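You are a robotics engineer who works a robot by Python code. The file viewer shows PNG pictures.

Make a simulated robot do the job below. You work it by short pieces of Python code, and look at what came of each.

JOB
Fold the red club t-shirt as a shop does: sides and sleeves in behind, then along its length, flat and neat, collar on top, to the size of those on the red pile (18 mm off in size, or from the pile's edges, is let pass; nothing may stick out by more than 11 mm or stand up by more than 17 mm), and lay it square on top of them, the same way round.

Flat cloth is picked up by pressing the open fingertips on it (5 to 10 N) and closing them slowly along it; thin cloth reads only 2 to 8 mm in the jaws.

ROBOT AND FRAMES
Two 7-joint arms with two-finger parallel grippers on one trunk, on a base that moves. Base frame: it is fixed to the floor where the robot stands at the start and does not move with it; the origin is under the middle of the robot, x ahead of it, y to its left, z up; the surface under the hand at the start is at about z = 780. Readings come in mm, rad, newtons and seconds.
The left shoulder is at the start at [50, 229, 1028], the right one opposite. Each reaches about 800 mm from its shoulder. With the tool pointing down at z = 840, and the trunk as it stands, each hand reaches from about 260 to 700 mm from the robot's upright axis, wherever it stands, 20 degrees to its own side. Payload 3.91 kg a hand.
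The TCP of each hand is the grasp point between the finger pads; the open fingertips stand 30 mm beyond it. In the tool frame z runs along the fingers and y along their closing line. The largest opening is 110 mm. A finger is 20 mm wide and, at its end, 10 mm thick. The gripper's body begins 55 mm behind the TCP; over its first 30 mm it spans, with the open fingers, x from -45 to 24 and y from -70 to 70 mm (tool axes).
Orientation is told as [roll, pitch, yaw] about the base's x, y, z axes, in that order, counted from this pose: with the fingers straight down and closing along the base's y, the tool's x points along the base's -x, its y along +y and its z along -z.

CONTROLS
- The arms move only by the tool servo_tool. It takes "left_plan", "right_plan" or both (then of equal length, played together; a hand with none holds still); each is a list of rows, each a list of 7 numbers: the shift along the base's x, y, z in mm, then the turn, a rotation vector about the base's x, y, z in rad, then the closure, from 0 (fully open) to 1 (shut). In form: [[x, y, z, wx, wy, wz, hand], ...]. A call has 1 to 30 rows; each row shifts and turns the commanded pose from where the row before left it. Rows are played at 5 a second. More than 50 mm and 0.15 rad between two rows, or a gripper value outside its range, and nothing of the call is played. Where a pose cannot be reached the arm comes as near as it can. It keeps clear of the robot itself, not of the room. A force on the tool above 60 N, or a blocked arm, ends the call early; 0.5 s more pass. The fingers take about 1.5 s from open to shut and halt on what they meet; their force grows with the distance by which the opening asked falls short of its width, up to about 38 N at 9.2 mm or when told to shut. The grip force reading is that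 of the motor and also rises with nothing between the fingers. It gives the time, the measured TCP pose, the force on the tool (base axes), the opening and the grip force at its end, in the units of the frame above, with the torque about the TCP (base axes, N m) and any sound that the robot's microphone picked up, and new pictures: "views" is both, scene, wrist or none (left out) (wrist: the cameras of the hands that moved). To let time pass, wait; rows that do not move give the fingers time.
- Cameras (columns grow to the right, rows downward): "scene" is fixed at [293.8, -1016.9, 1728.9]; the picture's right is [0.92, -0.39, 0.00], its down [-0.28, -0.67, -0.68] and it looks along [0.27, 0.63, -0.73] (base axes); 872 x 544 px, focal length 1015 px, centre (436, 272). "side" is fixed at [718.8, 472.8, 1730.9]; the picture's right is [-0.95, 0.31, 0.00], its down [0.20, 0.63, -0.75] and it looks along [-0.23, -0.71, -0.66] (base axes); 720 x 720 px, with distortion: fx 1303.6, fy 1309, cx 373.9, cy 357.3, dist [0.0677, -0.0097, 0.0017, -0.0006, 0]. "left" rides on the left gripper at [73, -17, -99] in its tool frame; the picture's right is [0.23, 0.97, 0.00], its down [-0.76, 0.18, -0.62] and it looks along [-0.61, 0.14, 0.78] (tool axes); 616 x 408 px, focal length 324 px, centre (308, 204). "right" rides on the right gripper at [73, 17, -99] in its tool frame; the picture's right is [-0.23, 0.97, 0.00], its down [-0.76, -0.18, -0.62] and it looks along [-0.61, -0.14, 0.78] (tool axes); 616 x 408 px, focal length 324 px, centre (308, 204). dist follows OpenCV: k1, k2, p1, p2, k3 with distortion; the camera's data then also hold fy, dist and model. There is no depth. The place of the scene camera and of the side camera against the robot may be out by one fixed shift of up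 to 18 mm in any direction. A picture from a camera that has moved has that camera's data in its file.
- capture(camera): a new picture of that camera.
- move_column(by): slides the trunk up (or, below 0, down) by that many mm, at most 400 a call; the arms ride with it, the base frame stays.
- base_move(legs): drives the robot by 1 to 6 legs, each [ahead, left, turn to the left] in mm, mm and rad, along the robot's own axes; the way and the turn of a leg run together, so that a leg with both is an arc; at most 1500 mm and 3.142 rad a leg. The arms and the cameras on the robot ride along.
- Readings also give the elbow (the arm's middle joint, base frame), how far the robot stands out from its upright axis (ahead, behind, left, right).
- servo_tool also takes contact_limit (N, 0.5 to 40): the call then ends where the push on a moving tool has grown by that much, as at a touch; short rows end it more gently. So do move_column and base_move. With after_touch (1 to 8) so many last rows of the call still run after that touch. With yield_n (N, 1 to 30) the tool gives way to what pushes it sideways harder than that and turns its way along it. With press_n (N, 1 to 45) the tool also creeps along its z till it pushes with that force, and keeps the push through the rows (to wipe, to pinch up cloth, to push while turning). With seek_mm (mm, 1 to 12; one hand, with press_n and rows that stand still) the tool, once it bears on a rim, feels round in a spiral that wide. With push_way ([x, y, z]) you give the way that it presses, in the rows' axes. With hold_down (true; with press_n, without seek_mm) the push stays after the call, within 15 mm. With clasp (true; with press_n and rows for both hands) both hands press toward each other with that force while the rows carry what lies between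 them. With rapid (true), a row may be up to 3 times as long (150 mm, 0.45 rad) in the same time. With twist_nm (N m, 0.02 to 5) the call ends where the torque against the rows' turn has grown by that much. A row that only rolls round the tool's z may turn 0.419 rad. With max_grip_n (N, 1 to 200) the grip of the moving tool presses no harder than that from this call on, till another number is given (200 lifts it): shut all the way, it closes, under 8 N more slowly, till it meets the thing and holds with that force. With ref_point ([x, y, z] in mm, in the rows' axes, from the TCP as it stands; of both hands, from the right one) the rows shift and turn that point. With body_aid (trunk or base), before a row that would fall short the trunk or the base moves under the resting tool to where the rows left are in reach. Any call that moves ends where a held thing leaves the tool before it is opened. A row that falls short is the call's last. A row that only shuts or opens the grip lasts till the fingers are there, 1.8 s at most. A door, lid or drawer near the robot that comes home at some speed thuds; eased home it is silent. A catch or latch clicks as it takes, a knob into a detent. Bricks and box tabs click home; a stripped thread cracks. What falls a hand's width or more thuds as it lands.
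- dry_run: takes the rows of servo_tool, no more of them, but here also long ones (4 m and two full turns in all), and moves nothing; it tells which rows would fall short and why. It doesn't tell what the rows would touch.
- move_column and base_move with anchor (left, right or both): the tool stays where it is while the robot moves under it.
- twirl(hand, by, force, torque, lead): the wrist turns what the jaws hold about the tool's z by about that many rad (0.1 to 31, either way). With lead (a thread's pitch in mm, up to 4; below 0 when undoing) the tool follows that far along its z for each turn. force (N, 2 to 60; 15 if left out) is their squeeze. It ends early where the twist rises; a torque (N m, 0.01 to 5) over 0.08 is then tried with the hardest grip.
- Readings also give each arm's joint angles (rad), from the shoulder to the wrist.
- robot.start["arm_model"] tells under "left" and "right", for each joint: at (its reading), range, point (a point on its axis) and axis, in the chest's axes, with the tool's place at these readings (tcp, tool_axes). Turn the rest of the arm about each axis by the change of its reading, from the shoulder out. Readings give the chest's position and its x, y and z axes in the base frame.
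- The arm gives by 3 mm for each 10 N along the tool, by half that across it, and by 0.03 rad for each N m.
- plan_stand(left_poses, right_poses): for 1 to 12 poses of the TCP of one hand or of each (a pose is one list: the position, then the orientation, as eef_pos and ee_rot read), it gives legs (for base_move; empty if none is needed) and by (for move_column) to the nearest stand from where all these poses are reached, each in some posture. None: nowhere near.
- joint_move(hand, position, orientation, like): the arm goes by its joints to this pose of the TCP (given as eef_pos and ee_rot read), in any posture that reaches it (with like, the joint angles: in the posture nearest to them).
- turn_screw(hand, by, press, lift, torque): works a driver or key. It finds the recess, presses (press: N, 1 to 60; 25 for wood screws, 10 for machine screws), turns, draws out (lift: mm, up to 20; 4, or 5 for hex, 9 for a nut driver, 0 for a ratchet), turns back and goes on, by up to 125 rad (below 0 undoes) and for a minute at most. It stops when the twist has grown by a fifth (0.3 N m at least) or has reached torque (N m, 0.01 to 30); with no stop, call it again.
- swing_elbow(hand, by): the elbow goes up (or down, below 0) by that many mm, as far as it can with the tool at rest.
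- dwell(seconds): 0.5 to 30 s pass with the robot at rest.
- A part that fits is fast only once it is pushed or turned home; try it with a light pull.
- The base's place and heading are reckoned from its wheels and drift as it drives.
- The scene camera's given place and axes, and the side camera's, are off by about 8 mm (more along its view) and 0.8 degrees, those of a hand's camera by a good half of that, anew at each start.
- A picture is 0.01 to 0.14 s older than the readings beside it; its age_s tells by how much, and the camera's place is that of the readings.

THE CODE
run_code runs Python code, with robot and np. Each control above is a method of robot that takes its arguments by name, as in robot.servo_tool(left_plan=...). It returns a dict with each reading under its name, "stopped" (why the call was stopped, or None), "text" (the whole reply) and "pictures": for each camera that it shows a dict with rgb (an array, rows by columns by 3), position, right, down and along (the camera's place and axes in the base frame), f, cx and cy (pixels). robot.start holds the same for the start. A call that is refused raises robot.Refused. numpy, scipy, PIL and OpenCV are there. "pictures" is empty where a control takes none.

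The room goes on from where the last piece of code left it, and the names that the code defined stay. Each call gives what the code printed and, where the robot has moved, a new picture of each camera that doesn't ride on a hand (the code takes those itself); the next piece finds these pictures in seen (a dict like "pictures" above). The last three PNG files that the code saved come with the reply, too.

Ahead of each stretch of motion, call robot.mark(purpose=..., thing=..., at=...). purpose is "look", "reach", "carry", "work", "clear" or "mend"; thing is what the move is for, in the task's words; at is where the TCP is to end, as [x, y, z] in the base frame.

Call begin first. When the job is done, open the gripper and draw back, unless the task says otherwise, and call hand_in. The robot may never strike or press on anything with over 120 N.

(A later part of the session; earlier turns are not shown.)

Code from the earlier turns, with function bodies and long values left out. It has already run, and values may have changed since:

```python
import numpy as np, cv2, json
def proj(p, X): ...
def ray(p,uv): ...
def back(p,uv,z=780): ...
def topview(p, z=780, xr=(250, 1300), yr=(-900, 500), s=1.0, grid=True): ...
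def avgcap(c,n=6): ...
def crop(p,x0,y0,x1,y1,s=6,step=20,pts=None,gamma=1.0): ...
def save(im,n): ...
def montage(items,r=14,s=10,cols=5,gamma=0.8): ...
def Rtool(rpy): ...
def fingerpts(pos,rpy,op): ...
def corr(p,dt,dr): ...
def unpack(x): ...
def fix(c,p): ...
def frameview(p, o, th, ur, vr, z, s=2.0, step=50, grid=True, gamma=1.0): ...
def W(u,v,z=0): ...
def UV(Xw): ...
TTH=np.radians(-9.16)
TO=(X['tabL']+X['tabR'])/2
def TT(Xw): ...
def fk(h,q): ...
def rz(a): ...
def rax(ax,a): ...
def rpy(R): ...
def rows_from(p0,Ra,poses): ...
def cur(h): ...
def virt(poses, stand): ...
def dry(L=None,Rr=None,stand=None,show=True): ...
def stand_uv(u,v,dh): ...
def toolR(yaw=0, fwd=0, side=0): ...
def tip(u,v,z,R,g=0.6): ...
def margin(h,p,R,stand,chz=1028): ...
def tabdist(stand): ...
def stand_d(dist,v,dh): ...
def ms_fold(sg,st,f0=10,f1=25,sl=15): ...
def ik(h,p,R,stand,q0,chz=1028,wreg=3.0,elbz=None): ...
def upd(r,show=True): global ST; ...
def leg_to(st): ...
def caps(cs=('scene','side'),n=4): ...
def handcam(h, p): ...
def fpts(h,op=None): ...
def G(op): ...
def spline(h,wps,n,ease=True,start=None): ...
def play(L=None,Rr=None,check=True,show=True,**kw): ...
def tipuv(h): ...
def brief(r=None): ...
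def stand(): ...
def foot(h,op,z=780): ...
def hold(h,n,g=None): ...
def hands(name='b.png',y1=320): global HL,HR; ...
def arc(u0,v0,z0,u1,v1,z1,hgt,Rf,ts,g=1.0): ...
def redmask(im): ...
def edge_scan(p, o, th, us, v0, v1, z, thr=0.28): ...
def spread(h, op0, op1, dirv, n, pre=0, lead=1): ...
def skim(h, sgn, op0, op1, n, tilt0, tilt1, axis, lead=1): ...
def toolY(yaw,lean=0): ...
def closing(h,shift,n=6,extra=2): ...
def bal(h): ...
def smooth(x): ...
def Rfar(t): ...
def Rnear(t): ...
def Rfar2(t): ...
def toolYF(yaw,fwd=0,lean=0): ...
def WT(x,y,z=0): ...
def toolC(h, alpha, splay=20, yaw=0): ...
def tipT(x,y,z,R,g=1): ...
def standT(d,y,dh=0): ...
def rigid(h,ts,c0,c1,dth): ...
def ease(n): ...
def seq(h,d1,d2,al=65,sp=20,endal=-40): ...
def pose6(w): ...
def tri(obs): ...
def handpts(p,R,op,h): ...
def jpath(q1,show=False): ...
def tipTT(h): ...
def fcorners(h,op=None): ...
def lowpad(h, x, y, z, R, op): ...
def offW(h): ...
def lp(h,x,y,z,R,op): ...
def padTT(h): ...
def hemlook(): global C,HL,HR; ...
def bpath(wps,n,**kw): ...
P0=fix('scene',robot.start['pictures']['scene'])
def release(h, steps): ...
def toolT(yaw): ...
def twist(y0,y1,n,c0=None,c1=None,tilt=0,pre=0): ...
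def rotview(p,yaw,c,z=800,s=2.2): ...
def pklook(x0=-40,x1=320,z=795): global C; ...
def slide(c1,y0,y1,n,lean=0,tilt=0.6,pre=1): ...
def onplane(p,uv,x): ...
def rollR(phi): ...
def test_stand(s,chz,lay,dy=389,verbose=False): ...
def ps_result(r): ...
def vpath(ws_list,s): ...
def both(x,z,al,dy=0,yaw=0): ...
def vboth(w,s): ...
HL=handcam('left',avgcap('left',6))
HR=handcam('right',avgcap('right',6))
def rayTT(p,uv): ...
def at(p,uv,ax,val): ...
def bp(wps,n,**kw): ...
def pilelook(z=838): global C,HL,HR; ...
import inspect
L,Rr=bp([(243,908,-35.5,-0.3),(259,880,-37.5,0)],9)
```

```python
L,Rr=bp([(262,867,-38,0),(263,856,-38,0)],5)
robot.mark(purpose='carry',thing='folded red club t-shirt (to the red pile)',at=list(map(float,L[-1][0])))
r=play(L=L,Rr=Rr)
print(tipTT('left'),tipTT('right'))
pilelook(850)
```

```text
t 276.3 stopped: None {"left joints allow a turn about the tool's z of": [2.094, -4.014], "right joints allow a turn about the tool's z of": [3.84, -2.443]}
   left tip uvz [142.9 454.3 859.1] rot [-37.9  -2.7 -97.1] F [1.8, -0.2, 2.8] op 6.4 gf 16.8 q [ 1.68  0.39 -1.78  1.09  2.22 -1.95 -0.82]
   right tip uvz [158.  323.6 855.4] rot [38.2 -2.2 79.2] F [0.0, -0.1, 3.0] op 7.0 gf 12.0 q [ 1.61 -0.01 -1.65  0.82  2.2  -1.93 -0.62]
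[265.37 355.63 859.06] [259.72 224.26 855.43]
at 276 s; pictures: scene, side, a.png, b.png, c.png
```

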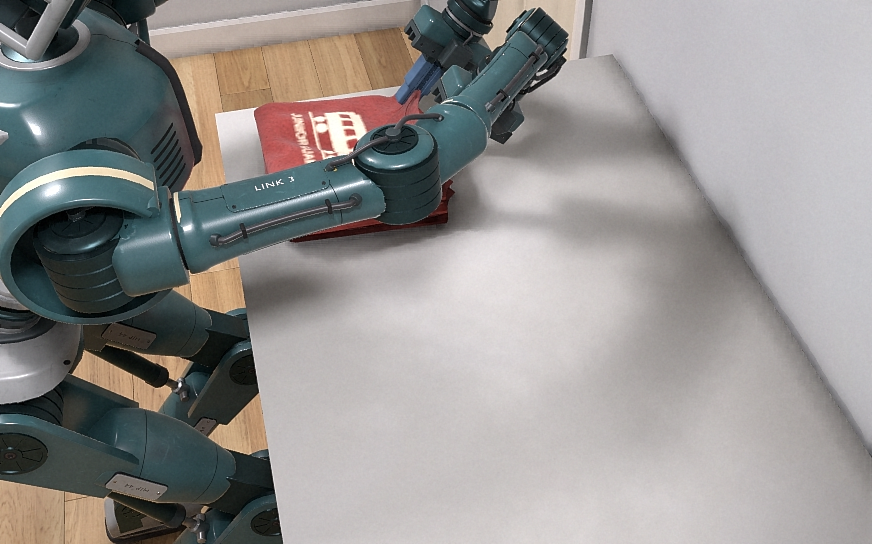

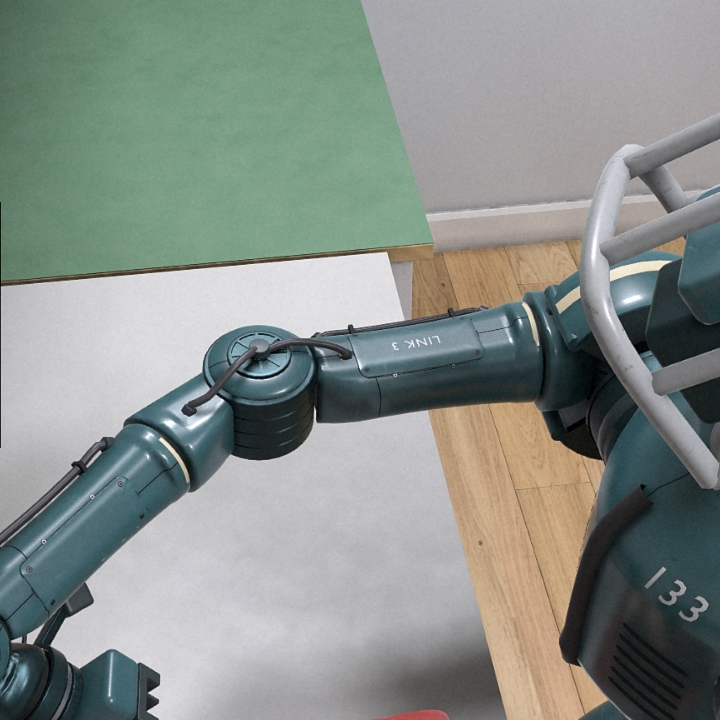

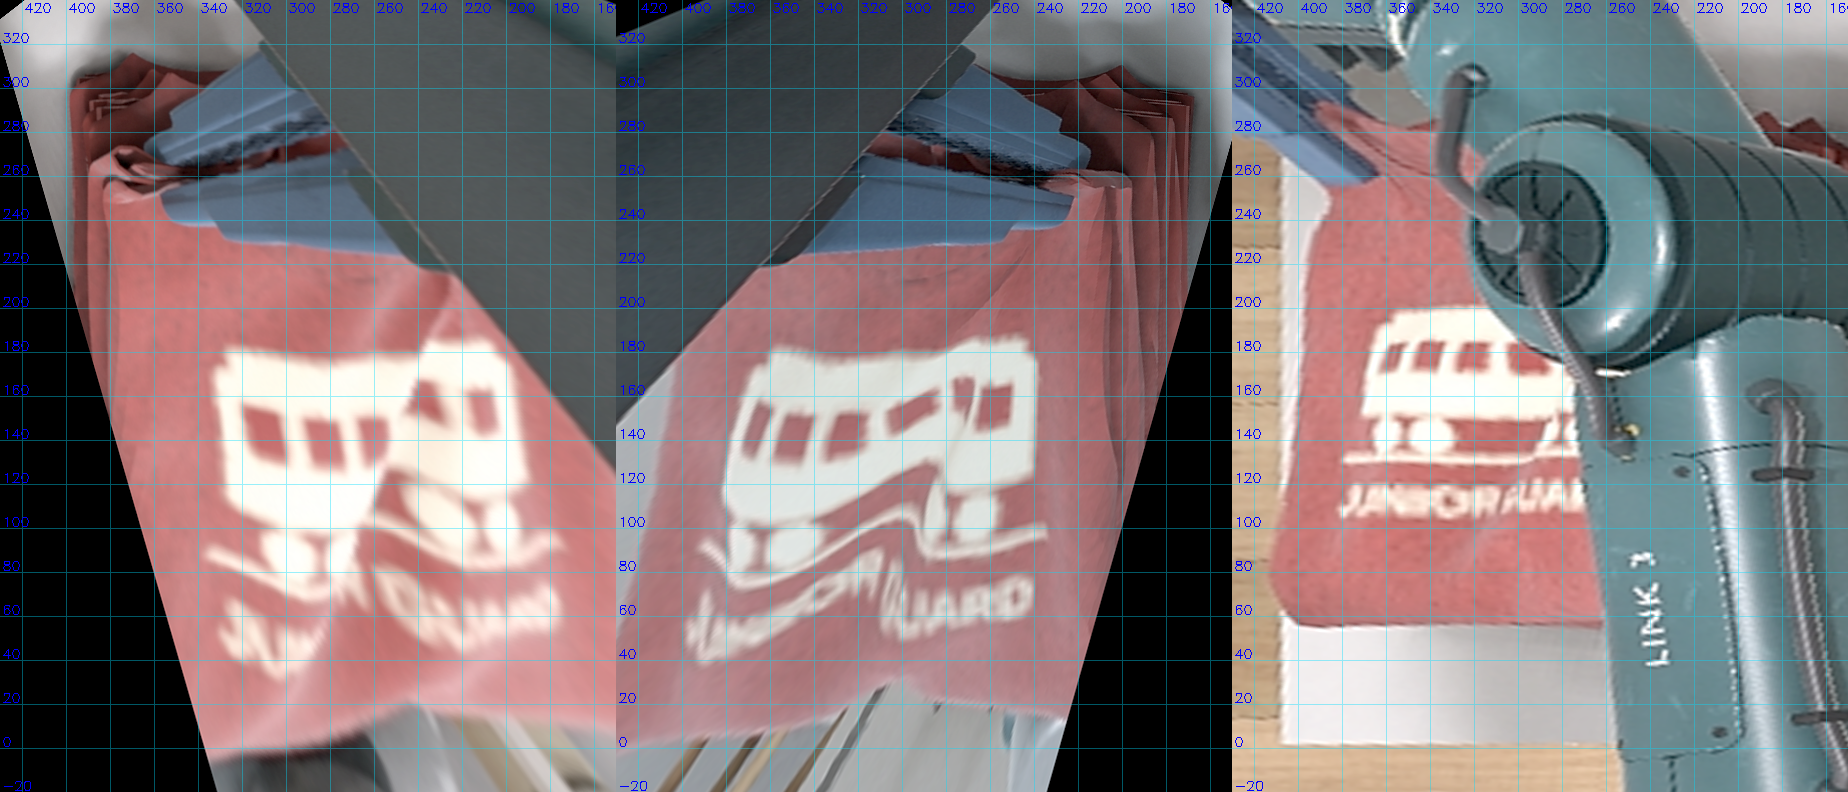

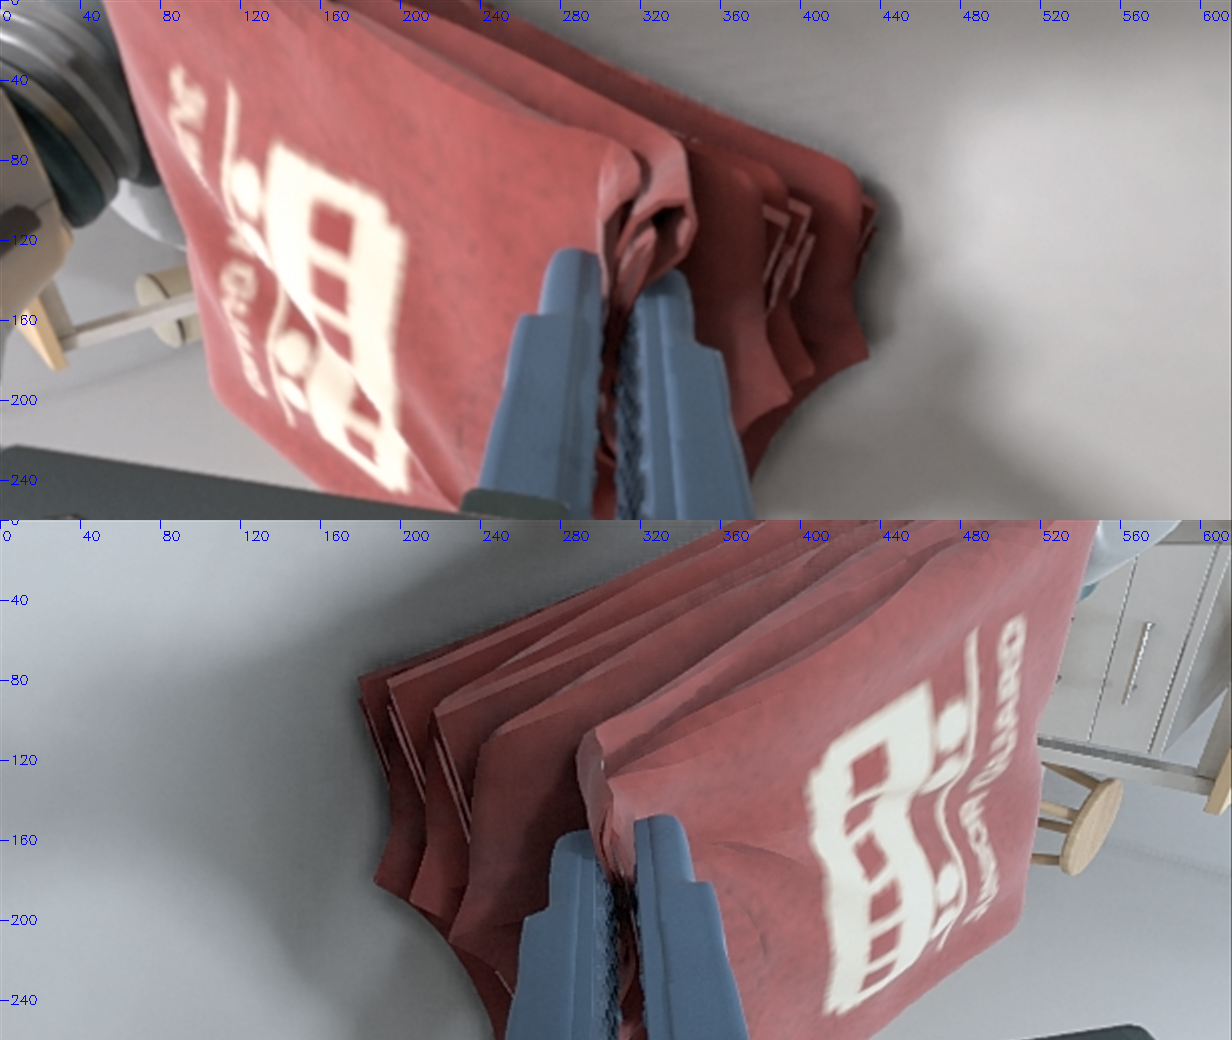

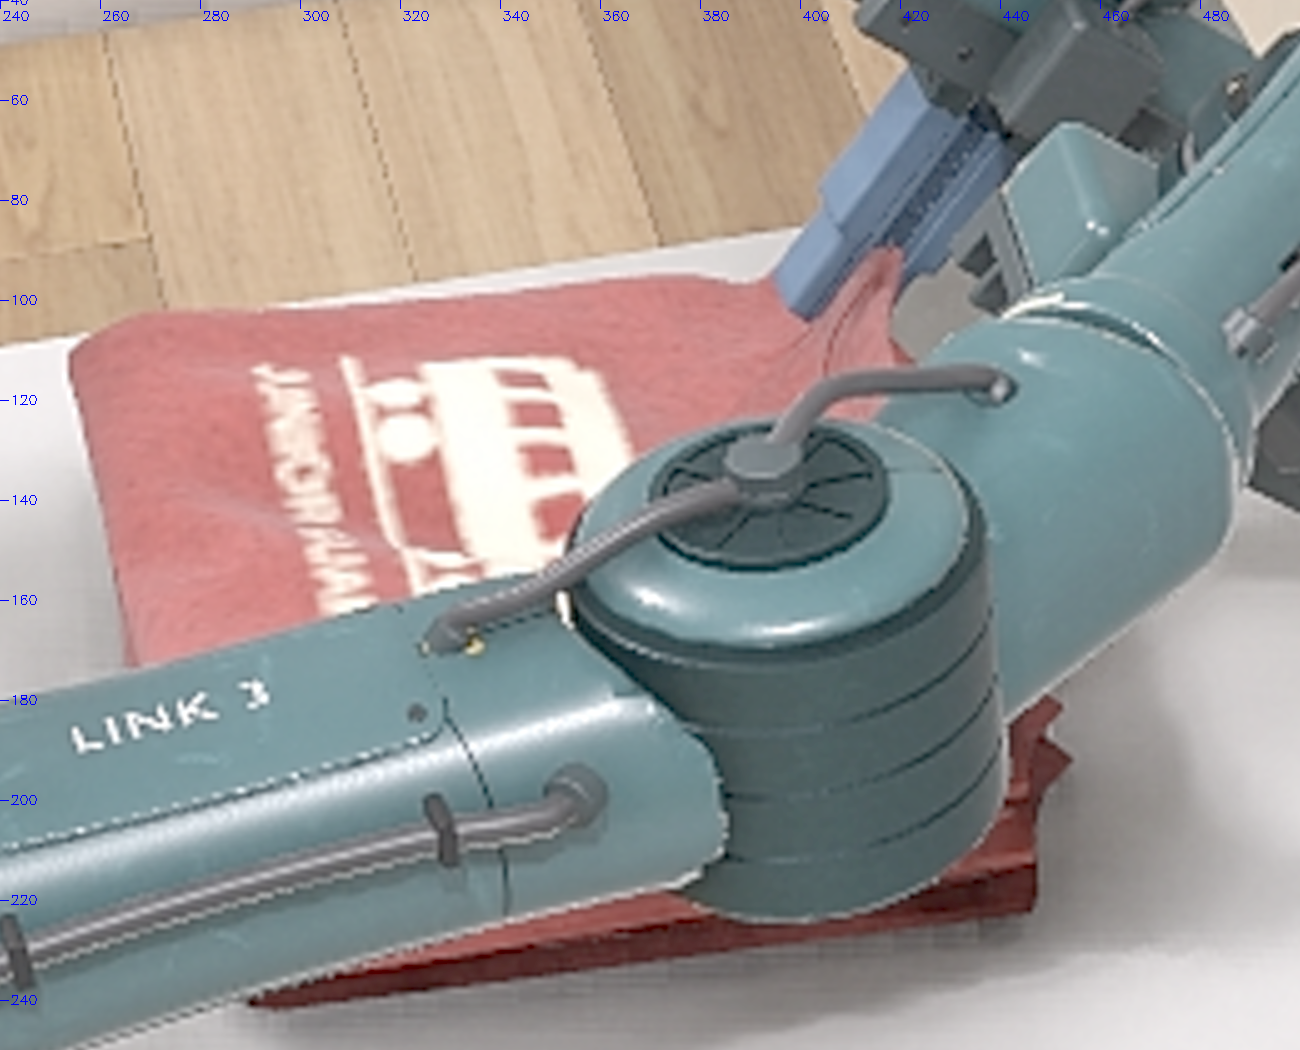

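```python
steps=[(13,0,1,0),(21,0,2,0),(29,2,2,0),(33,8,2.5,0),(36,16,4,1),(38,25,7,2.5),(40,34,12,5),(42,41,21,8),(44,45,35,12),(47,45,53,17),(50,42,72,22)]
L=release('left',steps); Rr=release('right',steps)
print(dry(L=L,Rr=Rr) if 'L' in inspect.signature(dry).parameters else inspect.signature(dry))
```

```text
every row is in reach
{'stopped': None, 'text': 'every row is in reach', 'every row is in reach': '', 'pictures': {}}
at 276 s; pictures: scene, side
```

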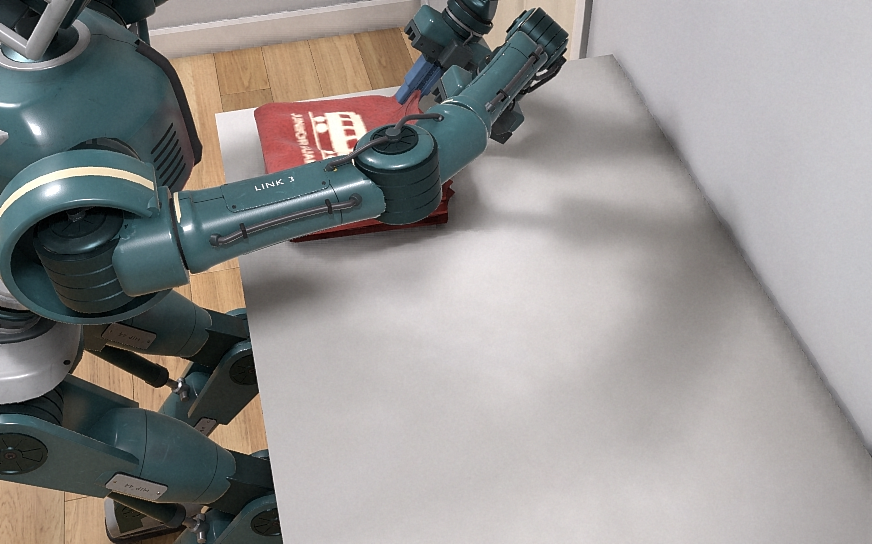

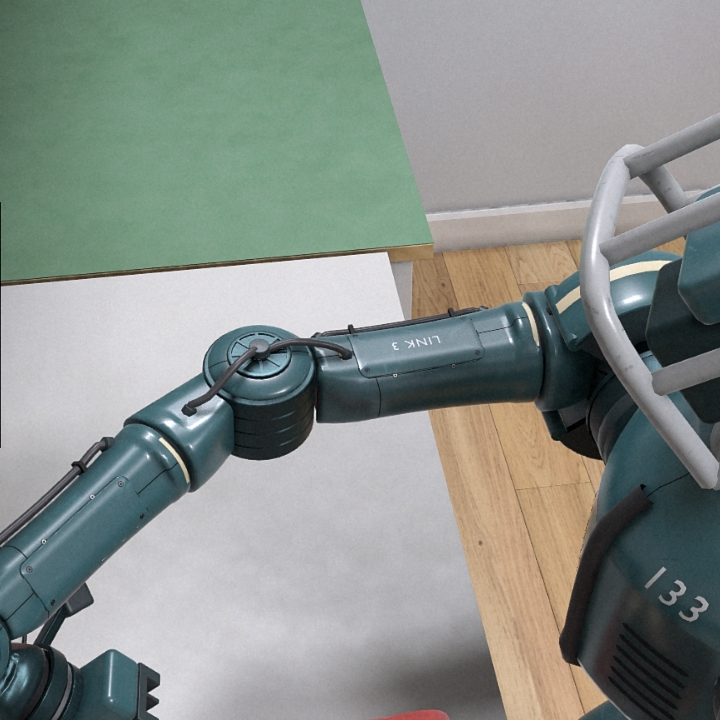

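```python
robot.mark(purpose='clear',thing='folded red club t-shirt',at=list(map(float,L[-1][0])))
r=play(L=L,Rr=Rr)
print(tipTT('left'),tipTT('right'))
pilelook(852)
```

```text
t 279.2 stopped: None {"left joints allow a turn about the tool's z of": [2.269, -4.014], "right joints allow a turn about the tool's z of": [3.84, -2.443]}
   left tip uvz [162.8 457.1 934.7] rot [-15.6  -3.4 -98.3] F [0.3, -0.4, -0.6] op 50.2 gf 0.1 q [ 1.9   0.51 -1.72  1.35  2.09 -1.79 -0.72]
   right tip uvz [178.5 326.6 931.1] rot [16.1 -3.  80.3] F [-0.3, -0.4, 0.3] op 49.9 gf 0.0 q [ 1.86  0.11 -1.66  1.11  2.12 -1.74 -0.51]
[285.49 355.33 934.65] [280.41 223.94 931.12]
at 279 s; pictures: scene, side, a.png, b.png, c.png
```

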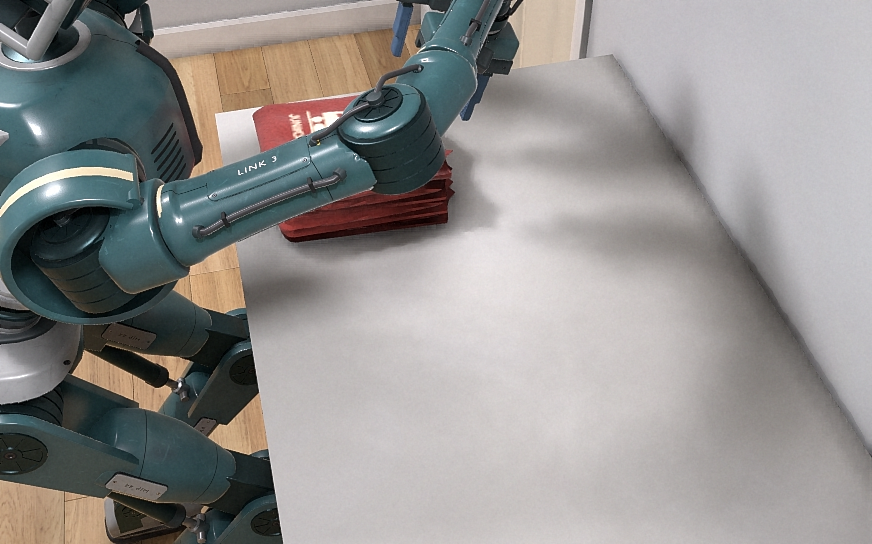

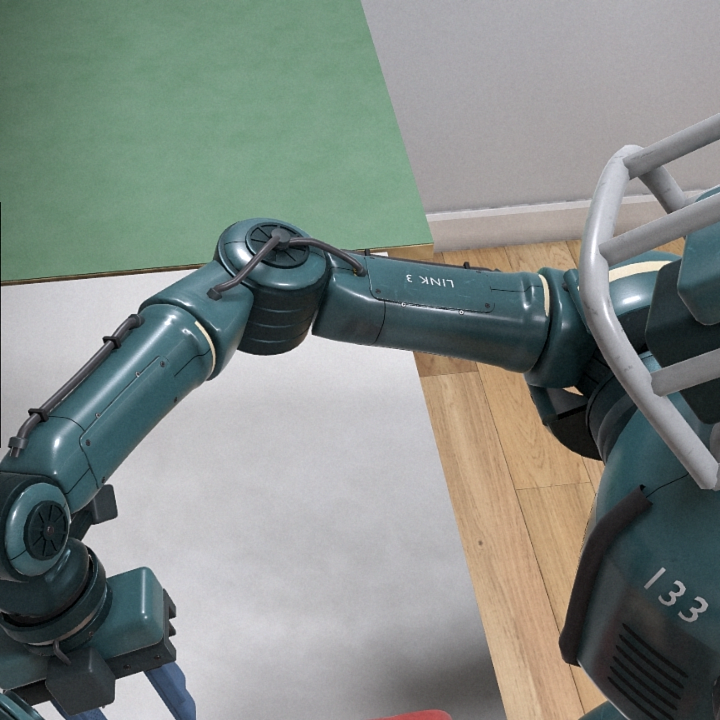

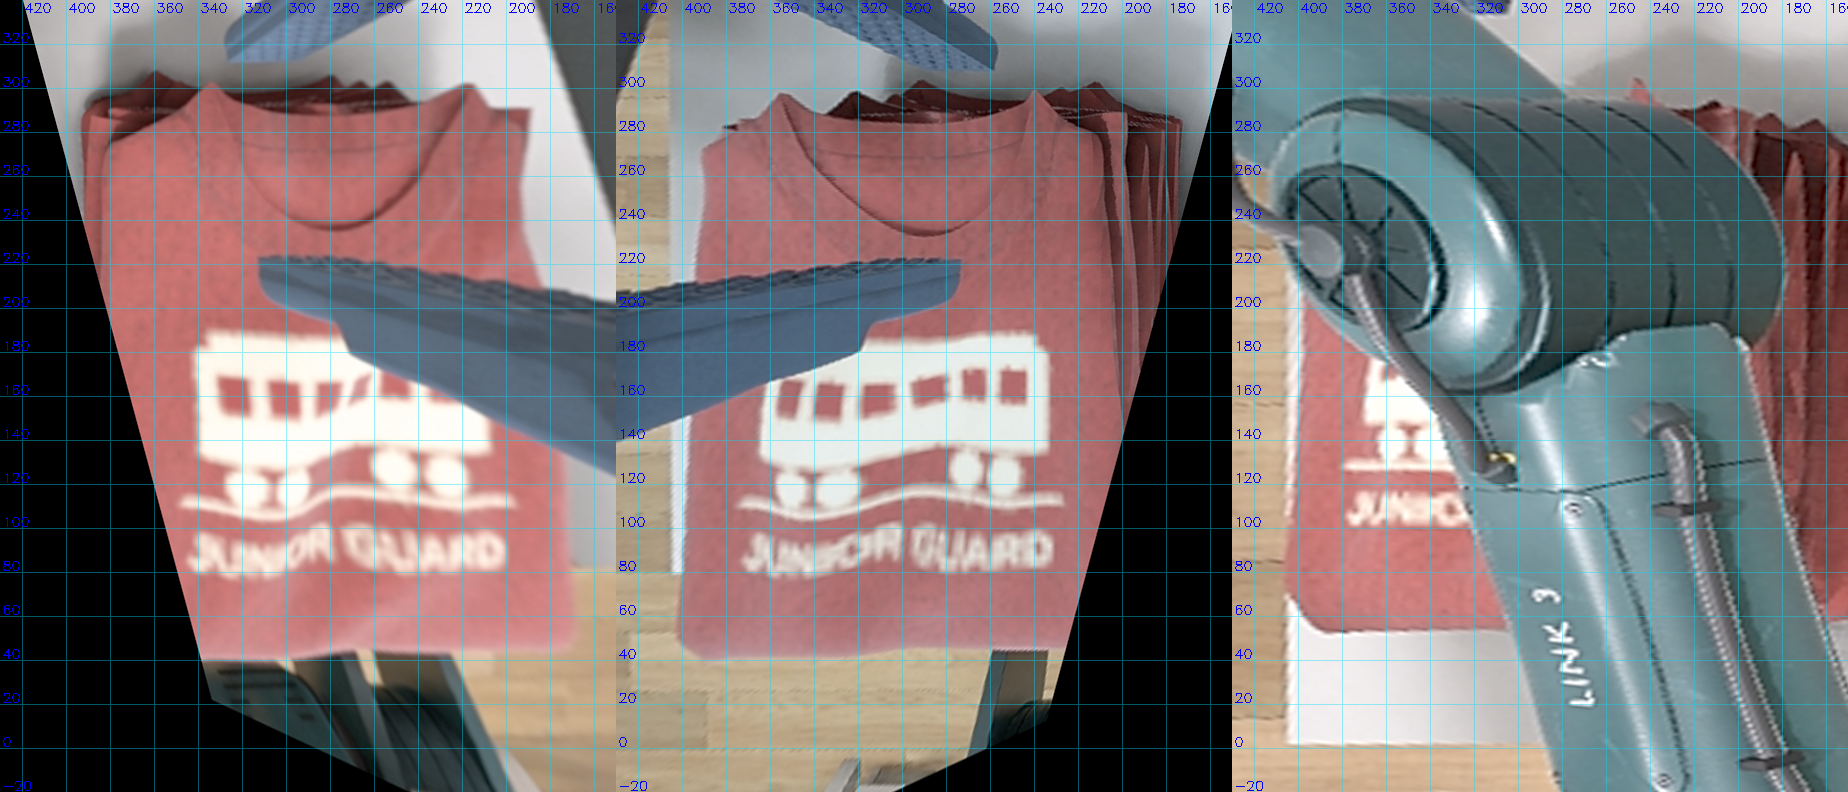

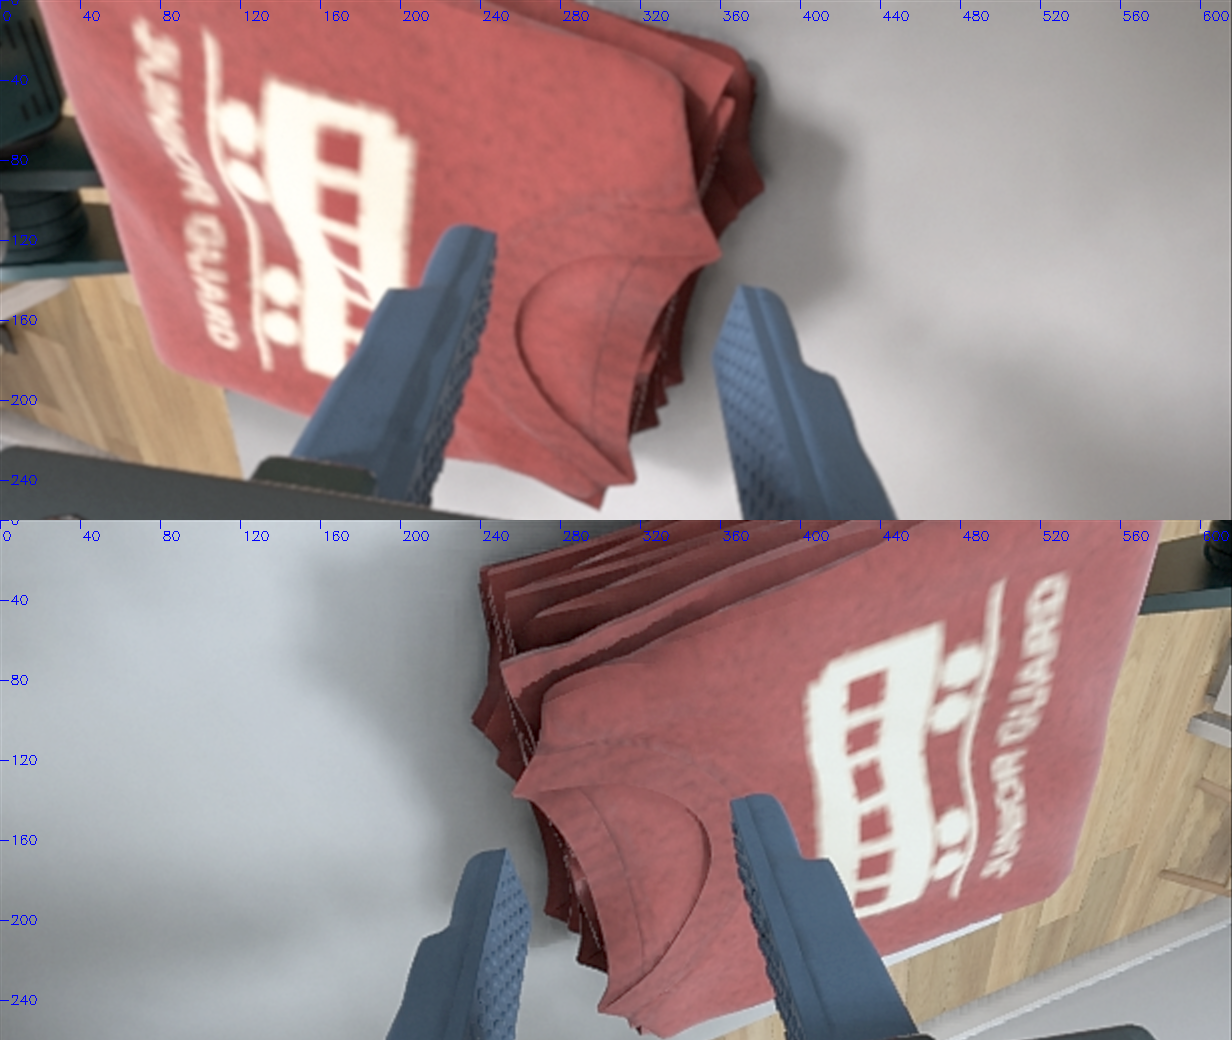

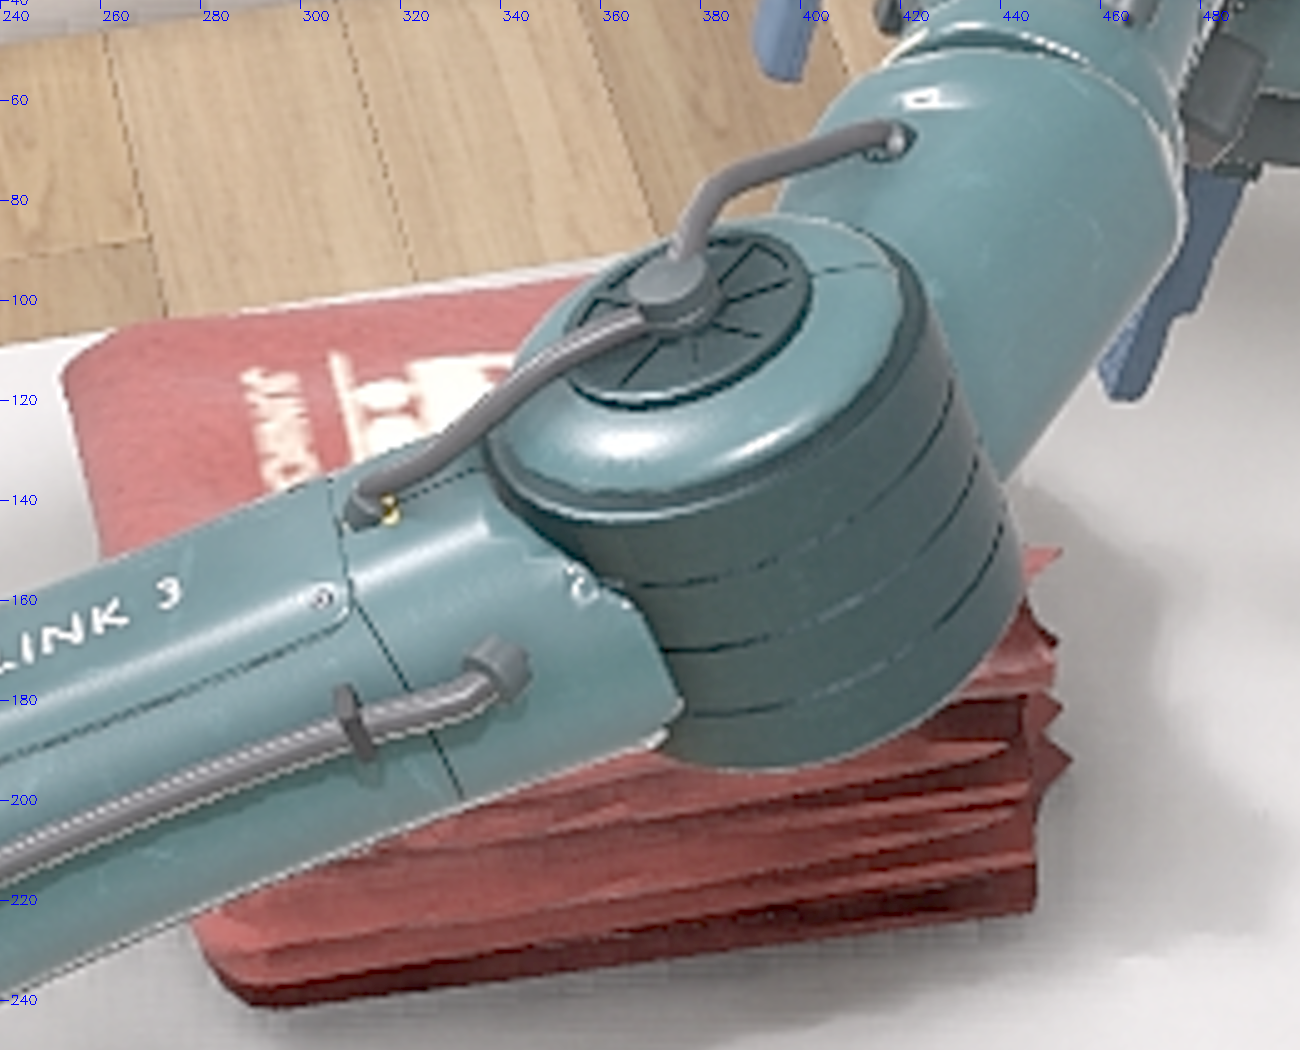

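```python
HL=handcam('left',avgcap('left',12)); HR=handcam('right',avgcap('right',12)); C=caps(n=8)
print(TT(HL['position']),TT(HR['position']))
save(np.hstack([crop(HL,290,0,400,140,7,10,gamma=0.8),crop(HL,240,140,350,280,7,10,gamma=0.8)]),'a.png')
save(np.hstack([crop(HR,220,10,330,150,7,10,gamma=0.7),crop(HR,260,150,370,290,7,10,gamma=0.7)]),'b.png')
save(np.hstack([frameview(p_,TO,TTH,(20,320),(170,410),858,3.2,20,gamma=0.8) for p_ in(HL,HR)]),'c.png')
```

```text
[ 304.03  431.37 1055.49] [ 301.74  138.27 1055.85]
at 279 s; pictures: a.png, b.png, c.png
```

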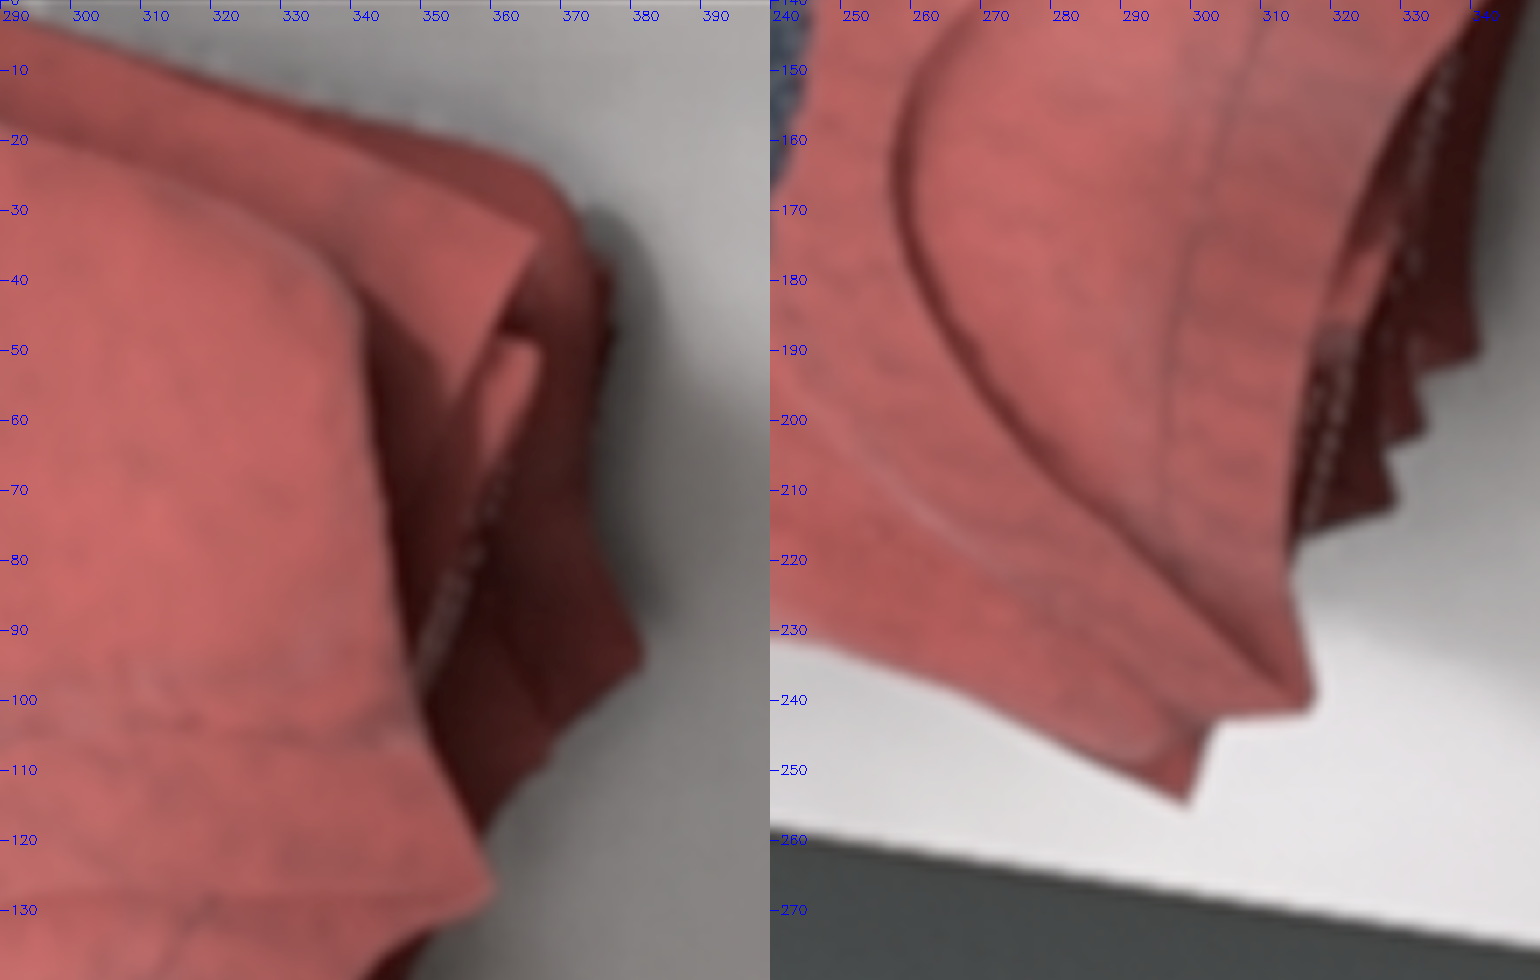

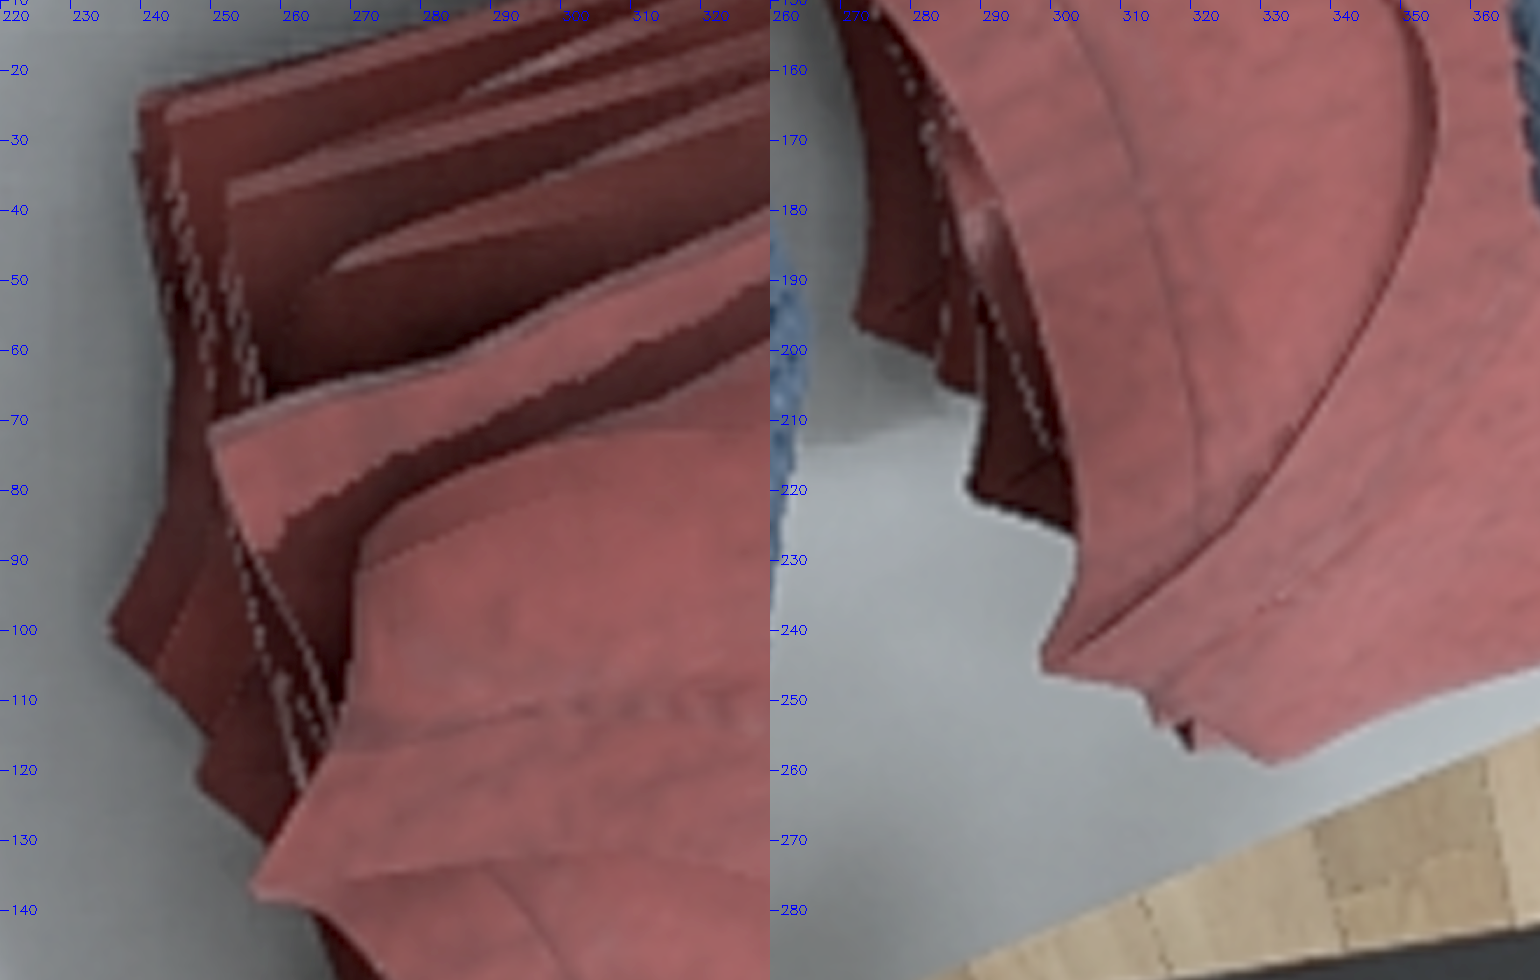

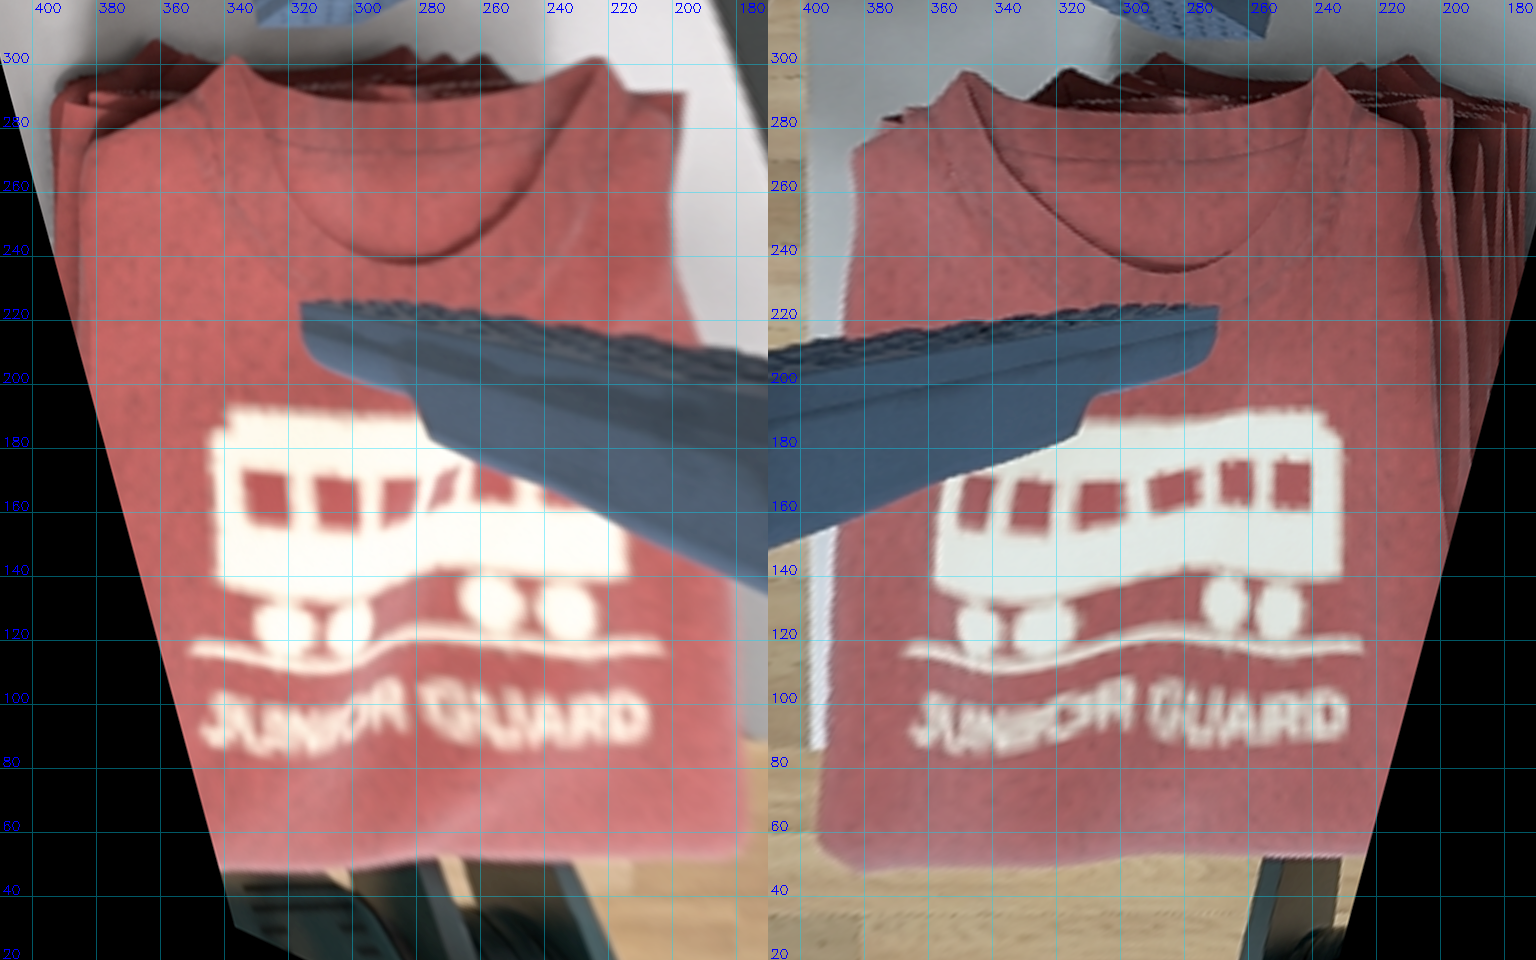

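```python
def T3(n,a,b):
    X,e=tri([(HL,a),(HR,b)]); print(n,np.round(TT(X),1),e); return TT(X)
o=-0.5
f=lambda u,v:(u+o,v+o)
T3('collar L',f(361,127.5),f(298.5,245))
T3('collar R',f(318,241),f(255.5,137.5))
T3('hem R',f(299.5,255.5),f(249.5,71.5))
T3('hem L',f(367.5,33.5),f(320,257.5))
T3('hem L inner',f(367,49.5),f(315,253.5))
T3('pile bottom collar L',f(382.5,94),f(272,197))
T3('pile bottom collar R',f(341.5,190.5),f(235,100))
T3('pile top collar R',f(330,212),f(247.5,121.5))
T3('pile mid collar R',f(334,202),f(243,107))
# print points from the rectified views
def fromrect(cam,x,y,z): return proj(cam,WT(np.array([x,y,z])) if True else 0)
def TR(n,pl,pr,z=858):
    a=np.ravel(proj(HL,np.array(WT([pl[0],pl[1],z])))); b=np.ravel(proj(HR,np.array(WT([pr[0],pr[1],z]))))
    return T3(n,a,b)
px=lambda c,r,k:(320-r/3.2,410-(c-768*k)/3.2)
for n,a,b in [('wheel1',(283,632),(980,632)),('wheel2',(350,634),(1045,632)),('wheel3',(492,603),(1226,603)),('wheel4',(567,610),(1279,611)),
              ('win1',(268,500),(975,503)),('win2',(337,507),(1029,508)),('win3',(398,503),(1101,504)),('win4',(447,490),(1173,492)),('rail L',(190,648),(905,650)),('rail R',(663,646),(1362,646)),('rail crest',(430,634),(1165,634)),('O',(360,712),(1085,714)),('R',(392,703),(1122,703)),('G',(435,702),(1163,703)),('D',(635,718),(1335,720)),('neck',(410,262),(1175,270))]:
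    TR(n,px(*a,0),px(*b,1))
```

```text
collar L [300.6 340.4 864.3] [2.2, 2.2]
collar R [301.2 232.3 866.5] [1.2, 1.2]
hem R [290.1 196.1 858.1] [0.6, 0.6]
hem L [284.8 387.7 846. ] [2.4, 2.4]
hem L inner [287.8 379.5 845.8] [1.9, 1.9]
pile bottom collar L [307.1 338.4 790.1] [1.9, 1.9]
pile bottom collar R [305.  233.3 789.6] [1.1, 1.1]
pile top collar R [302.  236.2 830.6] [1.1, 1.1]
pile mid collar R [301.6 232.8 810.7] [1.5, 1.5]
Traceback (most recent call last):
  File "code126", line 22, in <module>
    TR(n,px(*a,0),px(*b,1))
    ~~^^^^^^^^^^^^^^^^^^^^^
  File "code126", line 17, in TR
    a=np.ravel(proj(HL,np.array(WT([pl[0],pl[1],z])))); b=np.ravel(proj(HR,np.array(WT([pr[0],pr[1],z]))))
                                ~~^^^^^^^^^^^^^^^^^
TypeError: WT() missing 1 required positional argument: 'y'
at 279 s; pictures: none, as the robot has not moved
```

```python
def TR(n,pl,pr,z=858):
    a=np.ravel(proj(HL,np.array(WT(pl[0],pl[1],z)))); b=np.ravel(proj(HR,np.array(WT(pr[0],pr[1],z))))
    return T3(n,a,b)
for n,a,b in [('wheel1',(283,632),(980,632)),('wheel2',(350,634),(1045,632)),('wheel3',(492,603),(1226,603)),('wheel4',(567,610),(1279,611)),
              ('win1',(268,500),(975,503)),('win2',(337,507),(1029,508)),('win3',(398,503),(1101,504)),('win4',(447,490),(1173,492)),('rail L',(190,648),(905,650)),('rail R',(663,646),(1362,646)),('rail crest',(430,634),(1165,634)),('O',(360,712),(1085,714)),('R',(392,703),(1122,703)),('G',(435,702),(1163,703)),('D',(635,718),(1335,720)),('neck',(410,262),(1175,270))]:
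    TR(n,px(*a,0),px(*b,1))
save(np.vstack([crop(P0,240,60,480,260,5,20,gamma=0.6),]),'a.png')
save(np.vstack([crop(C['scene'],240,60,480,260,5,20,gamma=0.6),]),'b.png')
```

```text
wheel1 [135.2 329.3 871.9] [0.1, 0.1]
wheel2 [135.3 310.2 872.3] [0.2, 0.2]
wheel3 [137.6 262.4 864.9] [0.0, 0.0]
wheel4 [139.  243.9 869.2] [0.1, 0.1]
win1 [171.8 332.5 870. ] [0.4, 0.4]
win2 [172.  314.1 872.8] [0.2, 0.2]
win3 [171.7 295.  870.8] [0.2, 0.2]
win4 [172.4 277.1 866.5] [0.3, 0.3]
rail L [127.1 354.8 868.5] [0.3, 0.3]
rail R [130.8 218.5 871.6] [0.0, 0.0]
rail crest [128.  280.9 864.7] [0.0, 0.0]
O [106.2 303.2 866.7] [0.2, 0.2]
R [108.2 293.1 865.7] [0.0, 0.0]
G [108.8 280.4 866.1] [0.1, 0.1]
D [109.4 226.3 871.5] [0.2, 0.2]
neck [237.1 282.1 858.7] [1.2, 1.2]
at 279 s; pictures: a.png, b.png
```

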